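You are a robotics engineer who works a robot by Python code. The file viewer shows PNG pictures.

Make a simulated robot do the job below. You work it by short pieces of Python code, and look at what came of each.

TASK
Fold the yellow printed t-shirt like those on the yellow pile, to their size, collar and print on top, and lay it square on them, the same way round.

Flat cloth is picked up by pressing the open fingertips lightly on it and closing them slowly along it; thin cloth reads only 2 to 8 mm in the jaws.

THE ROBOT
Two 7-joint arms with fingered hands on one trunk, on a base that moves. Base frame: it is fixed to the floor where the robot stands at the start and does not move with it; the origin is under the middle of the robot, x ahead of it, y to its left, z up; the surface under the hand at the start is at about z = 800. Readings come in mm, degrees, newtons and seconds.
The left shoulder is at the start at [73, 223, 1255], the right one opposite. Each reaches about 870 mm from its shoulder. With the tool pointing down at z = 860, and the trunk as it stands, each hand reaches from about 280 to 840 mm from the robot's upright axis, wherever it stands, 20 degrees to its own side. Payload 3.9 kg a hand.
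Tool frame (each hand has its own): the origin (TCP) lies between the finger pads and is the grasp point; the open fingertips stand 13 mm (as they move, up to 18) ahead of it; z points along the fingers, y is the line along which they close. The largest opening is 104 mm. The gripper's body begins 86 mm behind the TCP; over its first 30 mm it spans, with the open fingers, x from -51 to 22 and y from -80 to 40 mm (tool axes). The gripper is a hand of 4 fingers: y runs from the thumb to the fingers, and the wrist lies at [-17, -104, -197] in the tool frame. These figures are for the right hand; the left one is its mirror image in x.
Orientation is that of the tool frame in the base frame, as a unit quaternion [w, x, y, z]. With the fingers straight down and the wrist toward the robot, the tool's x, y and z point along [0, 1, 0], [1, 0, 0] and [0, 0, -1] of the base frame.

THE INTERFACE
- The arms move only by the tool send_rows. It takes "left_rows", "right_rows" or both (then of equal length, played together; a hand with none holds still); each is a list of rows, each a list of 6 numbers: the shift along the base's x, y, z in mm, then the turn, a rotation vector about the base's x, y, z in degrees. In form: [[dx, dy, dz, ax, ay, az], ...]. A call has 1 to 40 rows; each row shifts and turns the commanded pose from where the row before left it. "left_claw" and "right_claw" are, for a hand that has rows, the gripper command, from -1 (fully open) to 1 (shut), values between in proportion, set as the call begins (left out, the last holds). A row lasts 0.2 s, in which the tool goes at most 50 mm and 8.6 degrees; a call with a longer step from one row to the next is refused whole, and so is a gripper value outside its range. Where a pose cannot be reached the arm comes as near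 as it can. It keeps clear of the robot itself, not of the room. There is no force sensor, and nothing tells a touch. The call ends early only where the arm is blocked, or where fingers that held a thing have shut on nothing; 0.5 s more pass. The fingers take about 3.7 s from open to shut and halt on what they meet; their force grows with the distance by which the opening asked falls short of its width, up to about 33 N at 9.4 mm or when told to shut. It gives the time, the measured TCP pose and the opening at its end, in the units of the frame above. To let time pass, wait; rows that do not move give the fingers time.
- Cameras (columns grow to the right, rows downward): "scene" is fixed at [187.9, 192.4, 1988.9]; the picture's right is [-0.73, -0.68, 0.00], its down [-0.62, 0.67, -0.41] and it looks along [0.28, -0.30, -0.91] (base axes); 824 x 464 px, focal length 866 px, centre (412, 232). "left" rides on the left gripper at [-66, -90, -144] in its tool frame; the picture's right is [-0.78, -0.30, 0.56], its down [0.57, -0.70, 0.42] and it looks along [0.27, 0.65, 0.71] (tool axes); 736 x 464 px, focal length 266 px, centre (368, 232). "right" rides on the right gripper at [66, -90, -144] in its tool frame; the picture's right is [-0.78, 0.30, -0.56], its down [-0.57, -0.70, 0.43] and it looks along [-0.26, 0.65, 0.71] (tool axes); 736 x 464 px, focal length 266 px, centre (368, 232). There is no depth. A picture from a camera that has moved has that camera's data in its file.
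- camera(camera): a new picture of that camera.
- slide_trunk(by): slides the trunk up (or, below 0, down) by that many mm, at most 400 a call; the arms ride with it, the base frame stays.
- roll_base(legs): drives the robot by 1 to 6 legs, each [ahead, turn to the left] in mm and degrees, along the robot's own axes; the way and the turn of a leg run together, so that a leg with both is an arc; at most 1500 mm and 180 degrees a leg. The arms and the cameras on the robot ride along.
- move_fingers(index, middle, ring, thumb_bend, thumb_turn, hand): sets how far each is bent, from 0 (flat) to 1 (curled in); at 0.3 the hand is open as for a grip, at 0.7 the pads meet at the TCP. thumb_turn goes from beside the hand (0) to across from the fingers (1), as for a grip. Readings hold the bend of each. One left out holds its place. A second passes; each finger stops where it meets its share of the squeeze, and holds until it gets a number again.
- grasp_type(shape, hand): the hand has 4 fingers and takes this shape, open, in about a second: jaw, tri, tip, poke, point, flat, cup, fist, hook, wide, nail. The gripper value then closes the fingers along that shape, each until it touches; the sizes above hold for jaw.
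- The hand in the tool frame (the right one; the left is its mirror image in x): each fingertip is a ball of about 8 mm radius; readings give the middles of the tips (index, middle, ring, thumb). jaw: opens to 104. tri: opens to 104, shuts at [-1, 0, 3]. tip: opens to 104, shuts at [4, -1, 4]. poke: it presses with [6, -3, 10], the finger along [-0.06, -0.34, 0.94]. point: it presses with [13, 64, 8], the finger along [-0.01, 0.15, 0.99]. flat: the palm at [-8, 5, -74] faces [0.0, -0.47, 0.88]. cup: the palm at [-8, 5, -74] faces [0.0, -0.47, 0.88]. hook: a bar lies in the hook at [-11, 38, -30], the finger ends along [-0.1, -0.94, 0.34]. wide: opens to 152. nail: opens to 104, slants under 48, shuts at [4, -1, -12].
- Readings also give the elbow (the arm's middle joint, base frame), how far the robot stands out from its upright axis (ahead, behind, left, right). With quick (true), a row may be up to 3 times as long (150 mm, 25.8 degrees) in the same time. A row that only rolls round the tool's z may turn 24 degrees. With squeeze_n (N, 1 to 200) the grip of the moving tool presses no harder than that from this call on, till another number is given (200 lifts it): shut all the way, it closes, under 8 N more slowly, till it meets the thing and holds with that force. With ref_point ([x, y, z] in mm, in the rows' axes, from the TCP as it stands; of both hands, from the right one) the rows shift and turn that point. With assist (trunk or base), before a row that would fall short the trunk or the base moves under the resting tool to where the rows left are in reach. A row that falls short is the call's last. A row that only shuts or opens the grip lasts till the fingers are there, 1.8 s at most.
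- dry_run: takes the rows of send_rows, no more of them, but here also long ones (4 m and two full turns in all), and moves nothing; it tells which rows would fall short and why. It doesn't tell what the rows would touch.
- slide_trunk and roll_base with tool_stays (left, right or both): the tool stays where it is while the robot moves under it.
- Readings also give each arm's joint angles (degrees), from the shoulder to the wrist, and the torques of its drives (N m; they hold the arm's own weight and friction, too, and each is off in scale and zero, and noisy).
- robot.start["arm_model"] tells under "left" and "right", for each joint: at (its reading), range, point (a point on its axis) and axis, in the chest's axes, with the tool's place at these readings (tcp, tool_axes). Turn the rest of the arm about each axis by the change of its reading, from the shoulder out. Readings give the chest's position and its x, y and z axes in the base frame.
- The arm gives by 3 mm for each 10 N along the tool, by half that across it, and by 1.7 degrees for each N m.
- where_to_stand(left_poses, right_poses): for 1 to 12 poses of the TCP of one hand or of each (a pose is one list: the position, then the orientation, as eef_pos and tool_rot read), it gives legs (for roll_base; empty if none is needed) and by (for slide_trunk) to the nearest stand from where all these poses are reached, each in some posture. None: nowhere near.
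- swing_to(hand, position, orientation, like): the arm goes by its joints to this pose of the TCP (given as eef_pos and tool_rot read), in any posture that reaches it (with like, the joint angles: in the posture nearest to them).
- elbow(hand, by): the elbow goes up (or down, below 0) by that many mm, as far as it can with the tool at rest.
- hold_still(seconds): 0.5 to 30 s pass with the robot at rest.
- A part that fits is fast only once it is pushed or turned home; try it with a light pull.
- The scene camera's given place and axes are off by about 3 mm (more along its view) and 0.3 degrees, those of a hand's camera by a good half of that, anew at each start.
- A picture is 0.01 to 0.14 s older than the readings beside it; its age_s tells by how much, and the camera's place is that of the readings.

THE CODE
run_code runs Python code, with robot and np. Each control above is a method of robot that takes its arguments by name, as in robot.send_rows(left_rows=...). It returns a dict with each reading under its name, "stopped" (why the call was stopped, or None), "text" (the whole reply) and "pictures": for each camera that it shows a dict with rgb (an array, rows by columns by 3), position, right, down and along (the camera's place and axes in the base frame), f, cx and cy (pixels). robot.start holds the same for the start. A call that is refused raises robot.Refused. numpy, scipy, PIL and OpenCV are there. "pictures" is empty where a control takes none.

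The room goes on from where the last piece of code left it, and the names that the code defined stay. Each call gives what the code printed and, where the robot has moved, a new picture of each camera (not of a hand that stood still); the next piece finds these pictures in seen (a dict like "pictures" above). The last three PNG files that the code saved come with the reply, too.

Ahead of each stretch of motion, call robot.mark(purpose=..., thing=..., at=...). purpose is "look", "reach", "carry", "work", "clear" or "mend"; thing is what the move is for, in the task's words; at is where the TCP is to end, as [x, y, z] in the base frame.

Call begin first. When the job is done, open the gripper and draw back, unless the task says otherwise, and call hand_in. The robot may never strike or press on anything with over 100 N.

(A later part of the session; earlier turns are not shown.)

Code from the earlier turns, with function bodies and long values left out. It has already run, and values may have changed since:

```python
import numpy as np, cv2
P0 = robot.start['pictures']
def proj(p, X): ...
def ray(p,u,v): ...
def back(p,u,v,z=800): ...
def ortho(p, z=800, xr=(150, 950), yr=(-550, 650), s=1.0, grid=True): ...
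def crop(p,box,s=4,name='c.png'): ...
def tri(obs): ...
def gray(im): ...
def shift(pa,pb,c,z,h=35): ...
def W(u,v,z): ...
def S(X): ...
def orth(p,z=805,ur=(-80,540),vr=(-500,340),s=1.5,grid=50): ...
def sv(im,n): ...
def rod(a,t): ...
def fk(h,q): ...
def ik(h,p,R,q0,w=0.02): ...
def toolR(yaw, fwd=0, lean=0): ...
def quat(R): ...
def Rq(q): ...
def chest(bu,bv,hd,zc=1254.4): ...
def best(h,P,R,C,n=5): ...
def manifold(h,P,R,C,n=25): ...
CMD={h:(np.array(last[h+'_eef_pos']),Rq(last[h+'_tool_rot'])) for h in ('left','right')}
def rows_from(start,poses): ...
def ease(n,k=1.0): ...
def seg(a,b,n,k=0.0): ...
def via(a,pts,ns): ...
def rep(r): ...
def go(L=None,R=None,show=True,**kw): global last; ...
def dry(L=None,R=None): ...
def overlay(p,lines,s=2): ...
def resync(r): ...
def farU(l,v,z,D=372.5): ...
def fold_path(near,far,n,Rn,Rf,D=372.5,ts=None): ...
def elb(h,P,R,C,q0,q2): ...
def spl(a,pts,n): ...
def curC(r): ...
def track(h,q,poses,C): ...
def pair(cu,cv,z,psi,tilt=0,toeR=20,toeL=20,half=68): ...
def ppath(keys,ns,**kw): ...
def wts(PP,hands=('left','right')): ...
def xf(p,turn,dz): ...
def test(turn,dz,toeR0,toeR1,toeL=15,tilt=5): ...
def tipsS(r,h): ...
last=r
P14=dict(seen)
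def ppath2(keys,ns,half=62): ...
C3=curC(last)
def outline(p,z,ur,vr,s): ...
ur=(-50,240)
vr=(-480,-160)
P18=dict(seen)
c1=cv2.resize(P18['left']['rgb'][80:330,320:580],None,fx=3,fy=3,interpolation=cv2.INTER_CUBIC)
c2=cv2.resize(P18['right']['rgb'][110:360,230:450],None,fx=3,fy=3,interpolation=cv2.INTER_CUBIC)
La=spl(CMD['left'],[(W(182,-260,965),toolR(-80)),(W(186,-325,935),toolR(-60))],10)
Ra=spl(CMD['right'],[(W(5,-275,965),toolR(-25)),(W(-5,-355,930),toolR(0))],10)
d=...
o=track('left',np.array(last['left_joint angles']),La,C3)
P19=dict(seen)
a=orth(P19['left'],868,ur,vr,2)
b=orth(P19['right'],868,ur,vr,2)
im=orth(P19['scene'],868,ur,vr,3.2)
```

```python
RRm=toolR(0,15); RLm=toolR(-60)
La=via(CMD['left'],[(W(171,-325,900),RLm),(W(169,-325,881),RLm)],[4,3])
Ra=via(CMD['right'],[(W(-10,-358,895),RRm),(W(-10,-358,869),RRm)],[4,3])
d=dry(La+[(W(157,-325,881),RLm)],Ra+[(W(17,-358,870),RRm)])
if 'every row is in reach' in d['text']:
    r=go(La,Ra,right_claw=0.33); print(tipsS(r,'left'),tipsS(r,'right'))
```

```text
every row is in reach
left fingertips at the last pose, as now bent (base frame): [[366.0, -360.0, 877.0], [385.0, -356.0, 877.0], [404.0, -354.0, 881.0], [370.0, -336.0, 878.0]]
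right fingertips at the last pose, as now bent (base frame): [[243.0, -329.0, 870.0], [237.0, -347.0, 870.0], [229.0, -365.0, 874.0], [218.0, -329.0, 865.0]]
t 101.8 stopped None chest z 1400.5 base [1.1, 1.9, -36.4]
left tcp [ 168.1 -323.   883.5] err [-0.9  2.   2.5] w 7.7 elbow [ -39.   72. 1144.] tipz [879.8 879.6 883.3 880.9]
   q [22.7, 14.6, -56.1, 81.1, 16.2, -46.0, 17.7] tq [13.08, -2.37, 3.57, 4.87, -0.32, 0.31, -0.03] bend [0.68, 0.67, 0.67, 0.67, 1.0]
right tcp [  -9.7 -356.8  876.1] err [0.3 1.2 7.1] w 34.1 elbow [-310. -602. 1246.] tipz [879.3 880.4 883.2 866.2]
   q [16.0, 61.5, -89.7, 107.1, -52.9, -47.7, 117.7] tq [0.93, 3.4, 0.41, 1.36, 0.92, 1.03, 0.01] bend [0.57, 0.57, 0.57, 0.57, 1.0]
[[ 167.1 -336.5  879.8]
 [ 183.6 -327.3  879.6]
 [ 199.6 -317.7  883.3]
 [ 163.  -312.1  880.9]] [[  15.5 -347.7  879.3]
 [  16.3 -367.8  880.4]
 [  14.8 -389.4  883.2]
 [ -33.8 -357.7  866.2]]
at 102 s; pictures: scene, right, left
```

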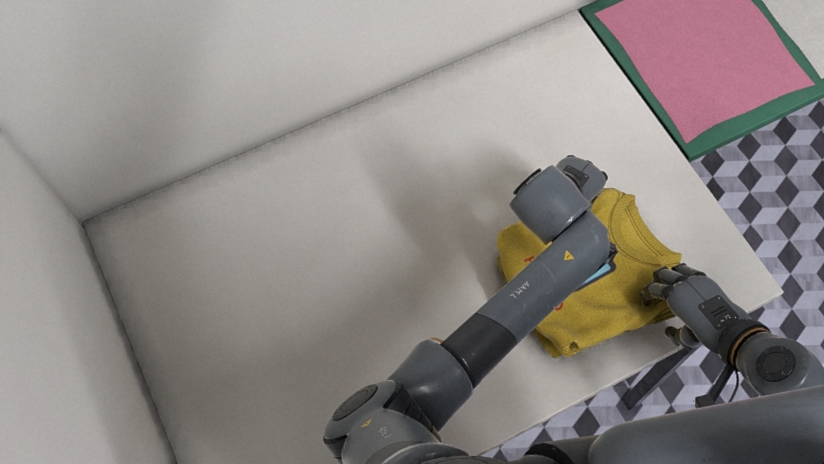

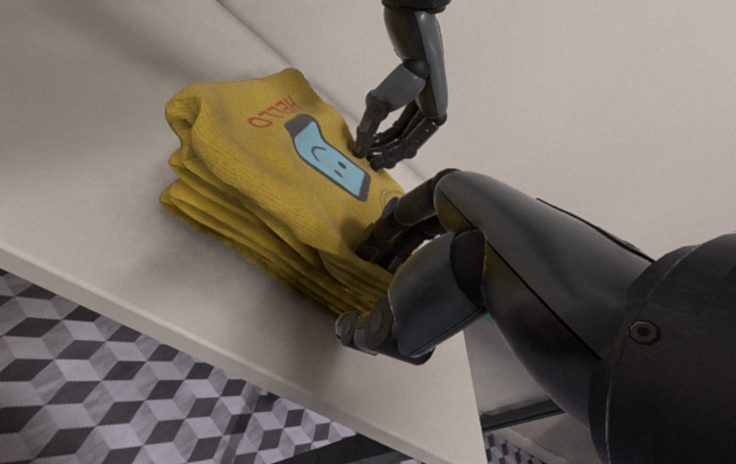

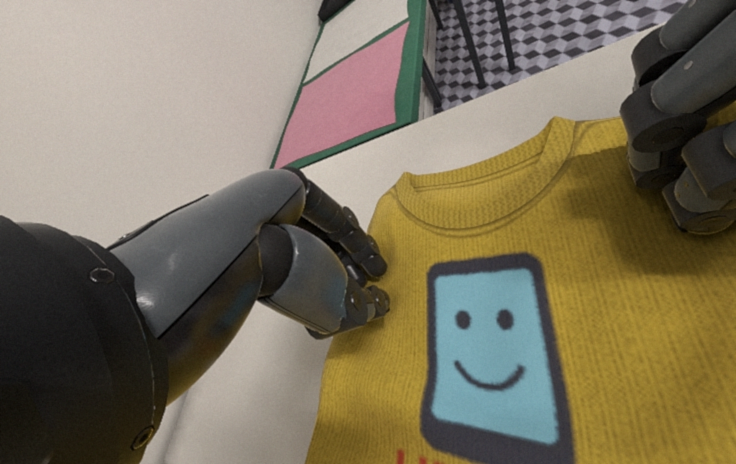

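```python
La=via(CMD['left'],[(W(169,-325,882),RLm),(W(156,-325,882),RLm)],[2,8])
Ra=via(CMD['right'],[(W(-10,-358,875),RRm),(W(18,-358,875),RRm)],[2,8])
r=go(La,Ra); print(tipsS(r,'left'),tipsS(r,'right'))
```

```text
t 104.3 stopped None chest z 1400.5 base [1.1, 1.9, -36.4]
left tcp [ 156.4 -323.1  884.4] err [0.4 1.9 2.4] w 7.7 elbow [ -47.   76. 1140.] tipz [880.3 880.5 884.2 880.9]
   q [21.1, 14.7, -56.5, 83.2, 14.2, -47.0, 18.8] tq [12.27, -2.43, 3.2, 4.85, -0.22, 0.24, -0.04] bend [0.66, 0.67, 0.67, 0.67, 1.0]
right tcp [  16.  -356.4  877.7] err [-2.   1.6  2.7] w 35.2 elbow [-294. -601. 1243.] tipz [880.6 881.1 884.3 868.2]
   q [19.2, 60.0, -89.6, 106.1, -48.0, -46.4, 115.3] tq [5.15, 3.07, 6.07, 2.44, -0.17, -0.08, -0.01] bend [0.57, 0.55, 0.57, 0.57, 1.0]
[[ 155.7 -337.5  880.3]
 [ 171.8 -327.4  880.5]
 [ 187.8 -317.8  884.2]
 [ 149.9 -311.3  880.9]] [[  41.2 -347.4  880.6]
 [  42.8 -367.8  881.1]
 [  40.5 -389.1  884.3]
 [  -8.3 -357.3  868.2]]
at 104 s; pictures: scene, right, left
```

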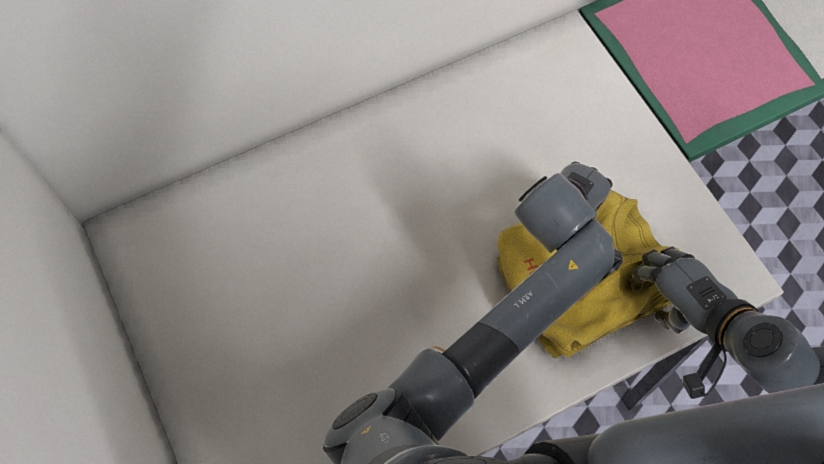

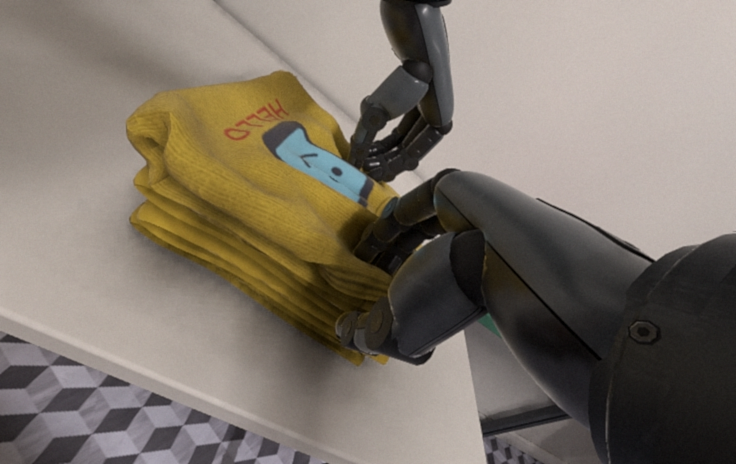

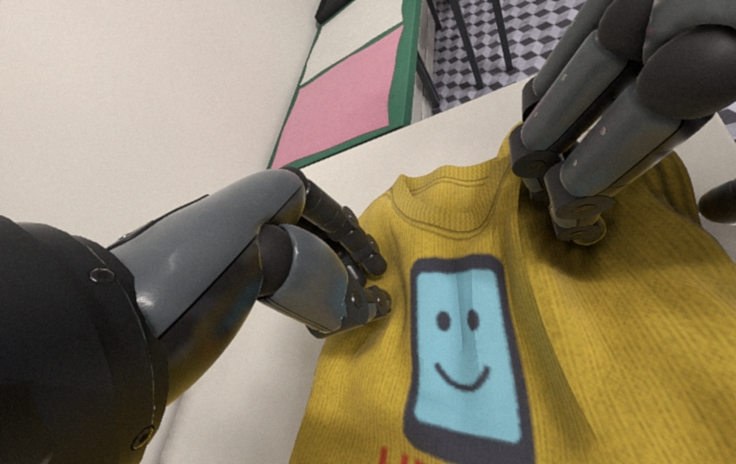

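```python
robot.mark(purpose='clear',thing='yellow t-shirt on the pile',at=[float(x) for x in W(235,-130,1000)])
La=via(CMD['left'],[(W(157,-325,895),RLm),(W(160,-322,925),RLm)],[3,2]); Ra=via(CMD['right'],[(W(16,-358,889),RRm),(W(8,-360,922),RRm)],[3,2])
Lb=spl(La[-1],[(W(195,-245,985),toolR(-68)),(W(235,-130,1005),toolR(-80))],10)
Rb=spl(Ra[-1],[(W(-10,-400,985),toolR(8,8)),(W(-15,-465,1020),toolR(20,0))],10)
d=dry(La+Lb,Ra+Rb)
o=track('left',np.array(last['left_joint angles']),La+Lb,C3); vmax=max(x[2][3][1] for x in o); print([np.round(x[2][3]).tolist() for x in o[2::3]])
if 'every row is in reach' in d['text'] and vmax<200:
    r=go(La,Ra,show=False)
    if not r['stopped']: r=go(Lb,Rb,left_claw=-1,right_claw=-1)
```

```text
every row is in reach
left fingertips at the last pose, as now bent (base frame): [[501.0, -201.0, 1001.0], [520.0, -203.0, 1001.0], [539.0, -208.0, 1005.0], [513.0, -178.0, 1002.0]]
right fingertips at the last pose, as now bent (base frame): [[188.0, -414.0, 1017.0], [189.0, -434.0, 1017.0], [188.0, -455.0, 1021.0], [137.0, -423.0, 1018.0]]
[[-44.0, 79.0, 1140.0], [-31.0, 100.0, 1148.0], [-14.0, 143.0, 1168.0], [-5.0, 189.0, 1195.0], [-6.0, 233.0, 1226.0]]
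at 105 s; pictures: scene
```

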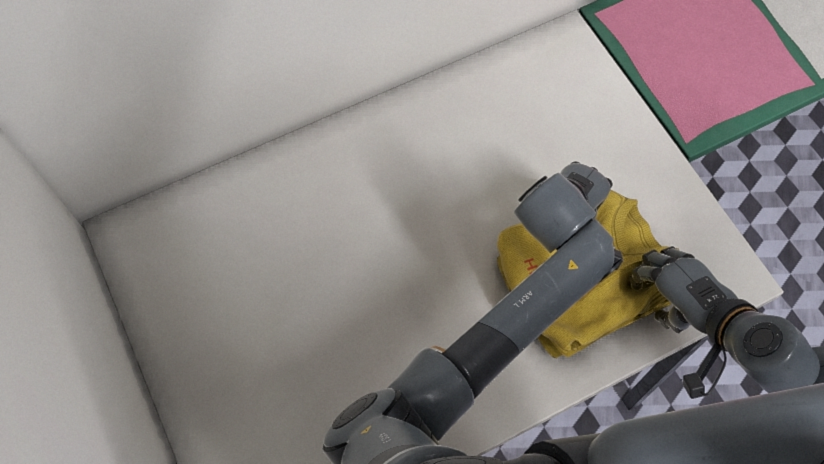

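```python
robot.mark(purpose='clear',thing='yellow t-shirt on the pile',at=[float(x) for x in W(280,-215,1000)])
Lb=spl(La[-1],[(W(210,-275,980),toolR(-68)),(W(280,-215,1000),toolR(-80))],10)
d=dry(La+Lb,Ra+Rb)
o=track('left',np.array(last['left_joint angles']),La+Lb,C3); vmax=max(x[2][3][1] for x in o); print([np.round(x[2][3]).tolist() for x in o[2::3]])
if 'every row is in reach' in d['text'] and vmax<200:
    r=go(La,Ra,show=False)
    if not r['stopped']: r=go(Lb,Rb,left_claw=-1,right_claw=-1)
```

```text
every row is in reach
left fingertips at the last pose, as now bent (base frame): [[515.0, -296.0, 997.0], [534.0, -298.0, 997.0], [553.0, -303.0, 1001.0], [527.0, -273.0, 998.0]]
right fingertips at the last pose, as now bent (base frame): [[188.0, -414.0, 1017.0], [189.0, -434.0, 1017.0], [188.0, -455.0, 1021.0], [137.0, -423.0, 1018.0]]
[[-44.0, 79.0, 1140.0], [-29.0, 95.0, 1148.0], [-4.0, 120.0, 1168.0], [18.0, 140.0, 1191.0], [39.0, 148.0, 1215.0]]
t 109.0 stopped None chest z 1399.5 base [1.1, 1.9, -36.4]
left tcp [ 279.9 -213.7 1000.6] err [-0.1  1.3  0.6] w 95.9 elbow [  41.  152. 1220.] tipz [996.7 996.3 999.3 999.2]
   q [34.8, 37.3, -44.0, 91.6, 63.7, -56.9, -22.4] tq [21.59, 2.85, 8.47, 3.85, -0.34, 0.62, -0.09] bend [0.33, 0.3, 0.3, 0.35, 0.98]
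right tcp [ -14.9 -464.  1020.6] err [0.1 1.  0.6] w 103.8 elbow [-339. -642. 1443.] tipz [1017.7 1016.8 1020.5 1019.3]
   q [41.5, 100.9, -96.1, 133.8, -4.4, -14.7, 74.5] tq [4.76, 4.9, 8.38, 2.47, -0.68, 0.25, 0.06] bend [0.3, 0.3, 0.3, 0.3, 0.97]
at 109 s; pictures: scene, right, left
```

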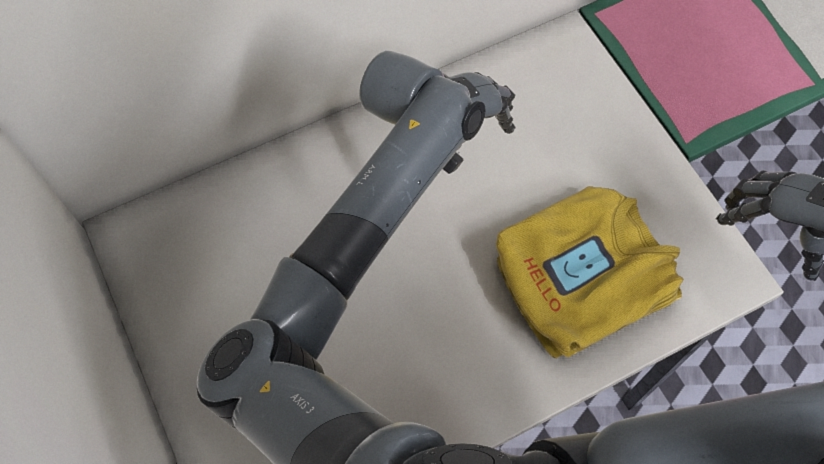

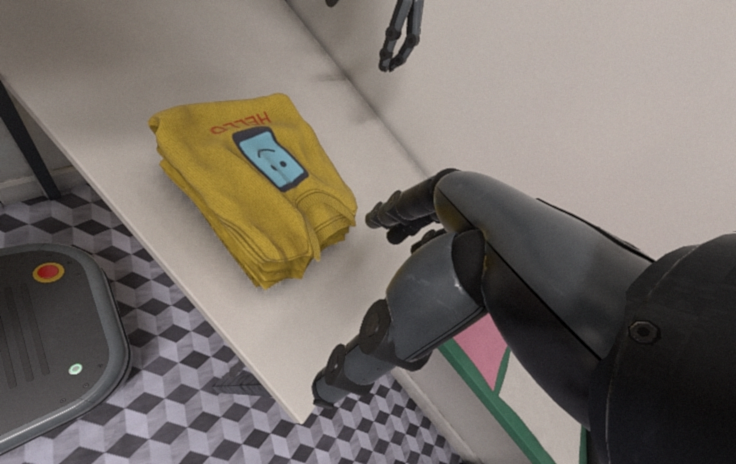

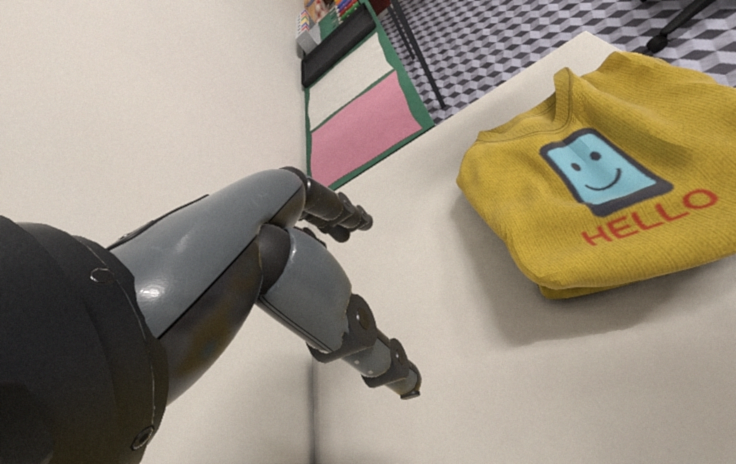

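```python
P20={k:robot.camera(camera=k)['pictures'][k] for k in ('scene','left','right')}
c0=outline(P0['scene'],855,ur,vr,3.2); c1=outline(P20['scene'],880,ur,vr,3.2); c2=outline(P18['scene'],880,ur,vr,3.2)
im=orth(P20['scene'],880,ur,vr,3.2); cv2.drawContours(im,[c0],-1,(255,0,0),1); sv(im,'a.png')
for n,c in (('pile',c0),('shirt',c1)):
    (cx,cy),(w,h),a=cv2.minAreaRect(c); print(n,'centre u,v',round(ur[1]-cy/3.2),round(vr[1]-cx/3.2),'size',round(w/3.2),round(h/3.2),'angle',round(a,1),'area',round(cv2.contourArea(c)/3.2**2))
crop(P20['right'],(130,70,390,310),4,'b.png'); crop(P20['left'],(440,30,736,320),3,'c.png')
for nm,obs in dict(tipNear=[(P20['scene'],(680,249)),(P20['left'],(565,68))],foldFar=[(P20['scene'],(502,232)),(P20['right'],(283,93)),(P20['left'],(540,282))]).items():
    X,e=tri(obs); print(nm,S(X),e)
```

```text
pile centre u,v 86 -303 size 186 232 angle 89.3 area 39138
shirt centre u,v 89 -301 size 202 243 angle 89.3 area 42452
tipNear [  49.4 -423.5  884.3] [array([ 0.3, -0.7]), array([0.9, 0.3])]
foldFar [ 181.1 -208.4  901.6] [array([-2.5, -1. ]), array([1.5, 1.4]), array([ 5.2, -2.1])]
at 111 s; pictures: a.png, b.png, c.png
```

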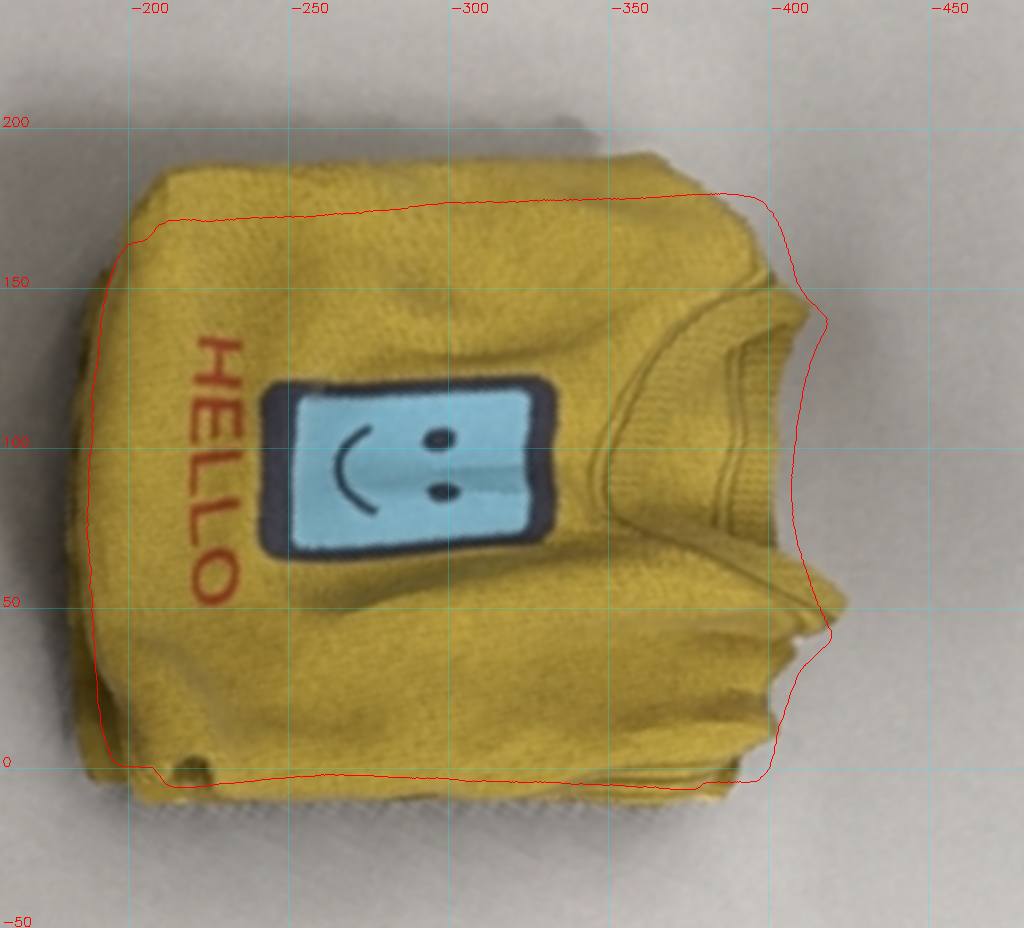

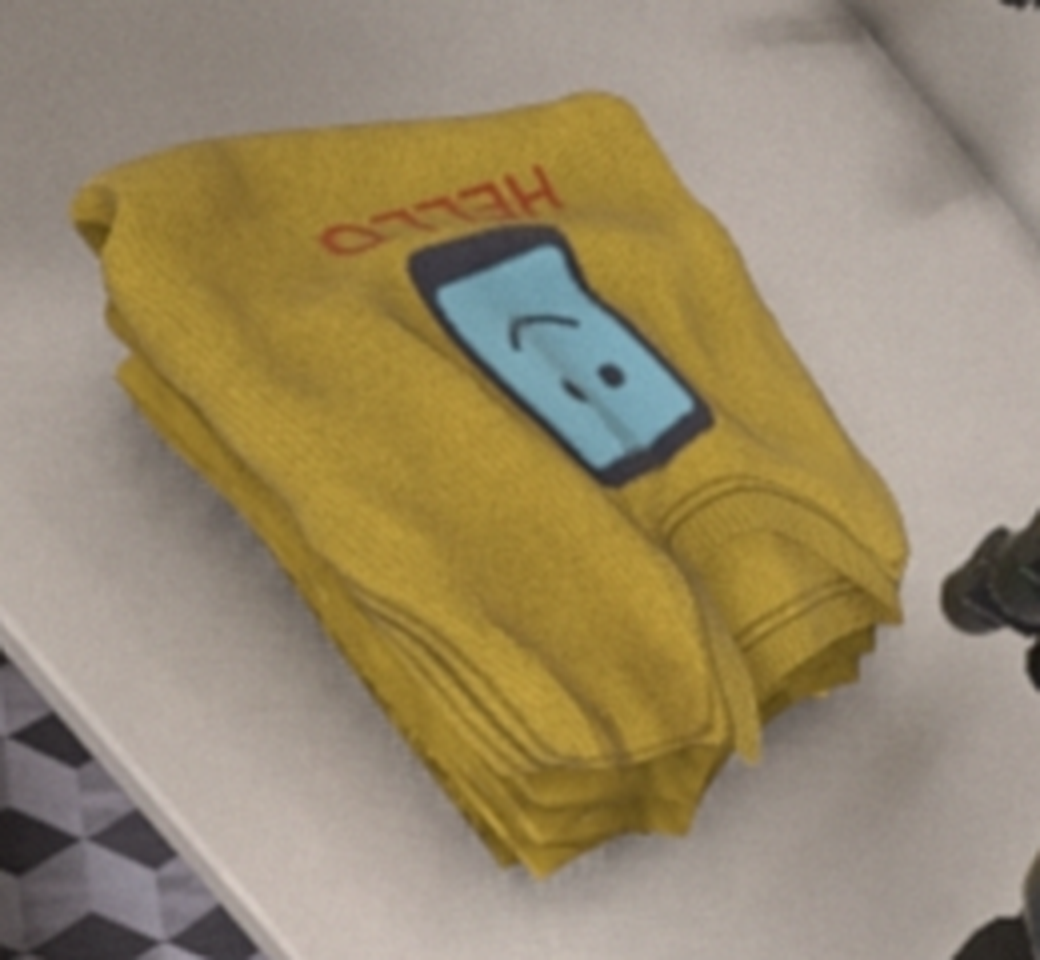

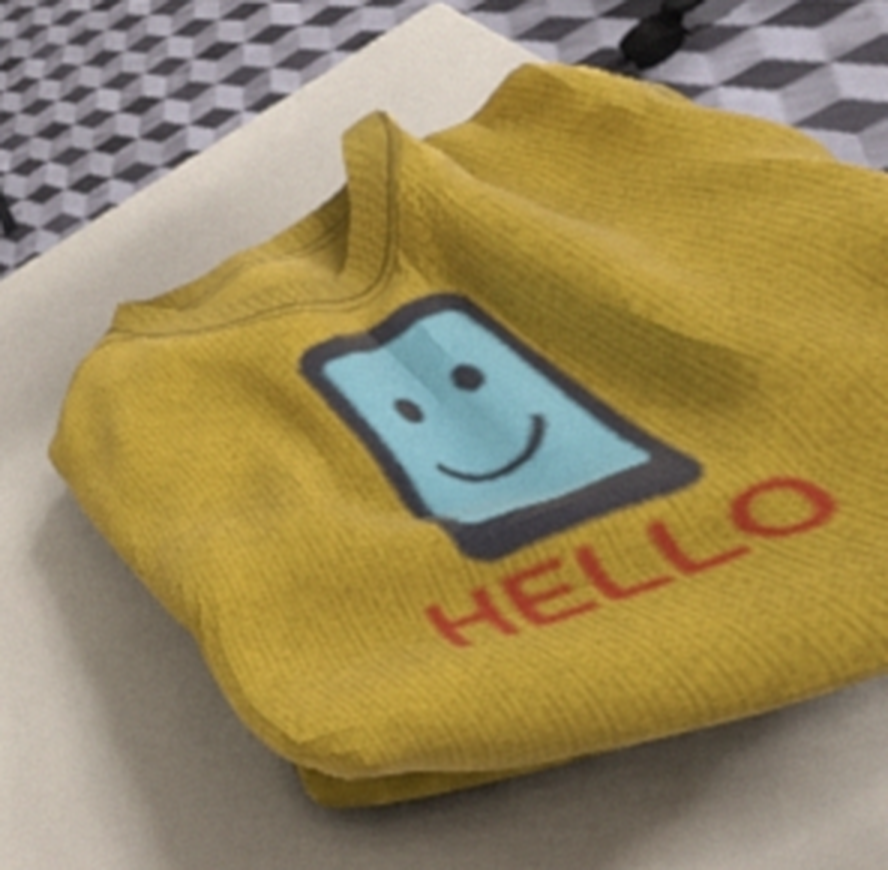

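Request:
hand_in()

```text
Handed in.
```

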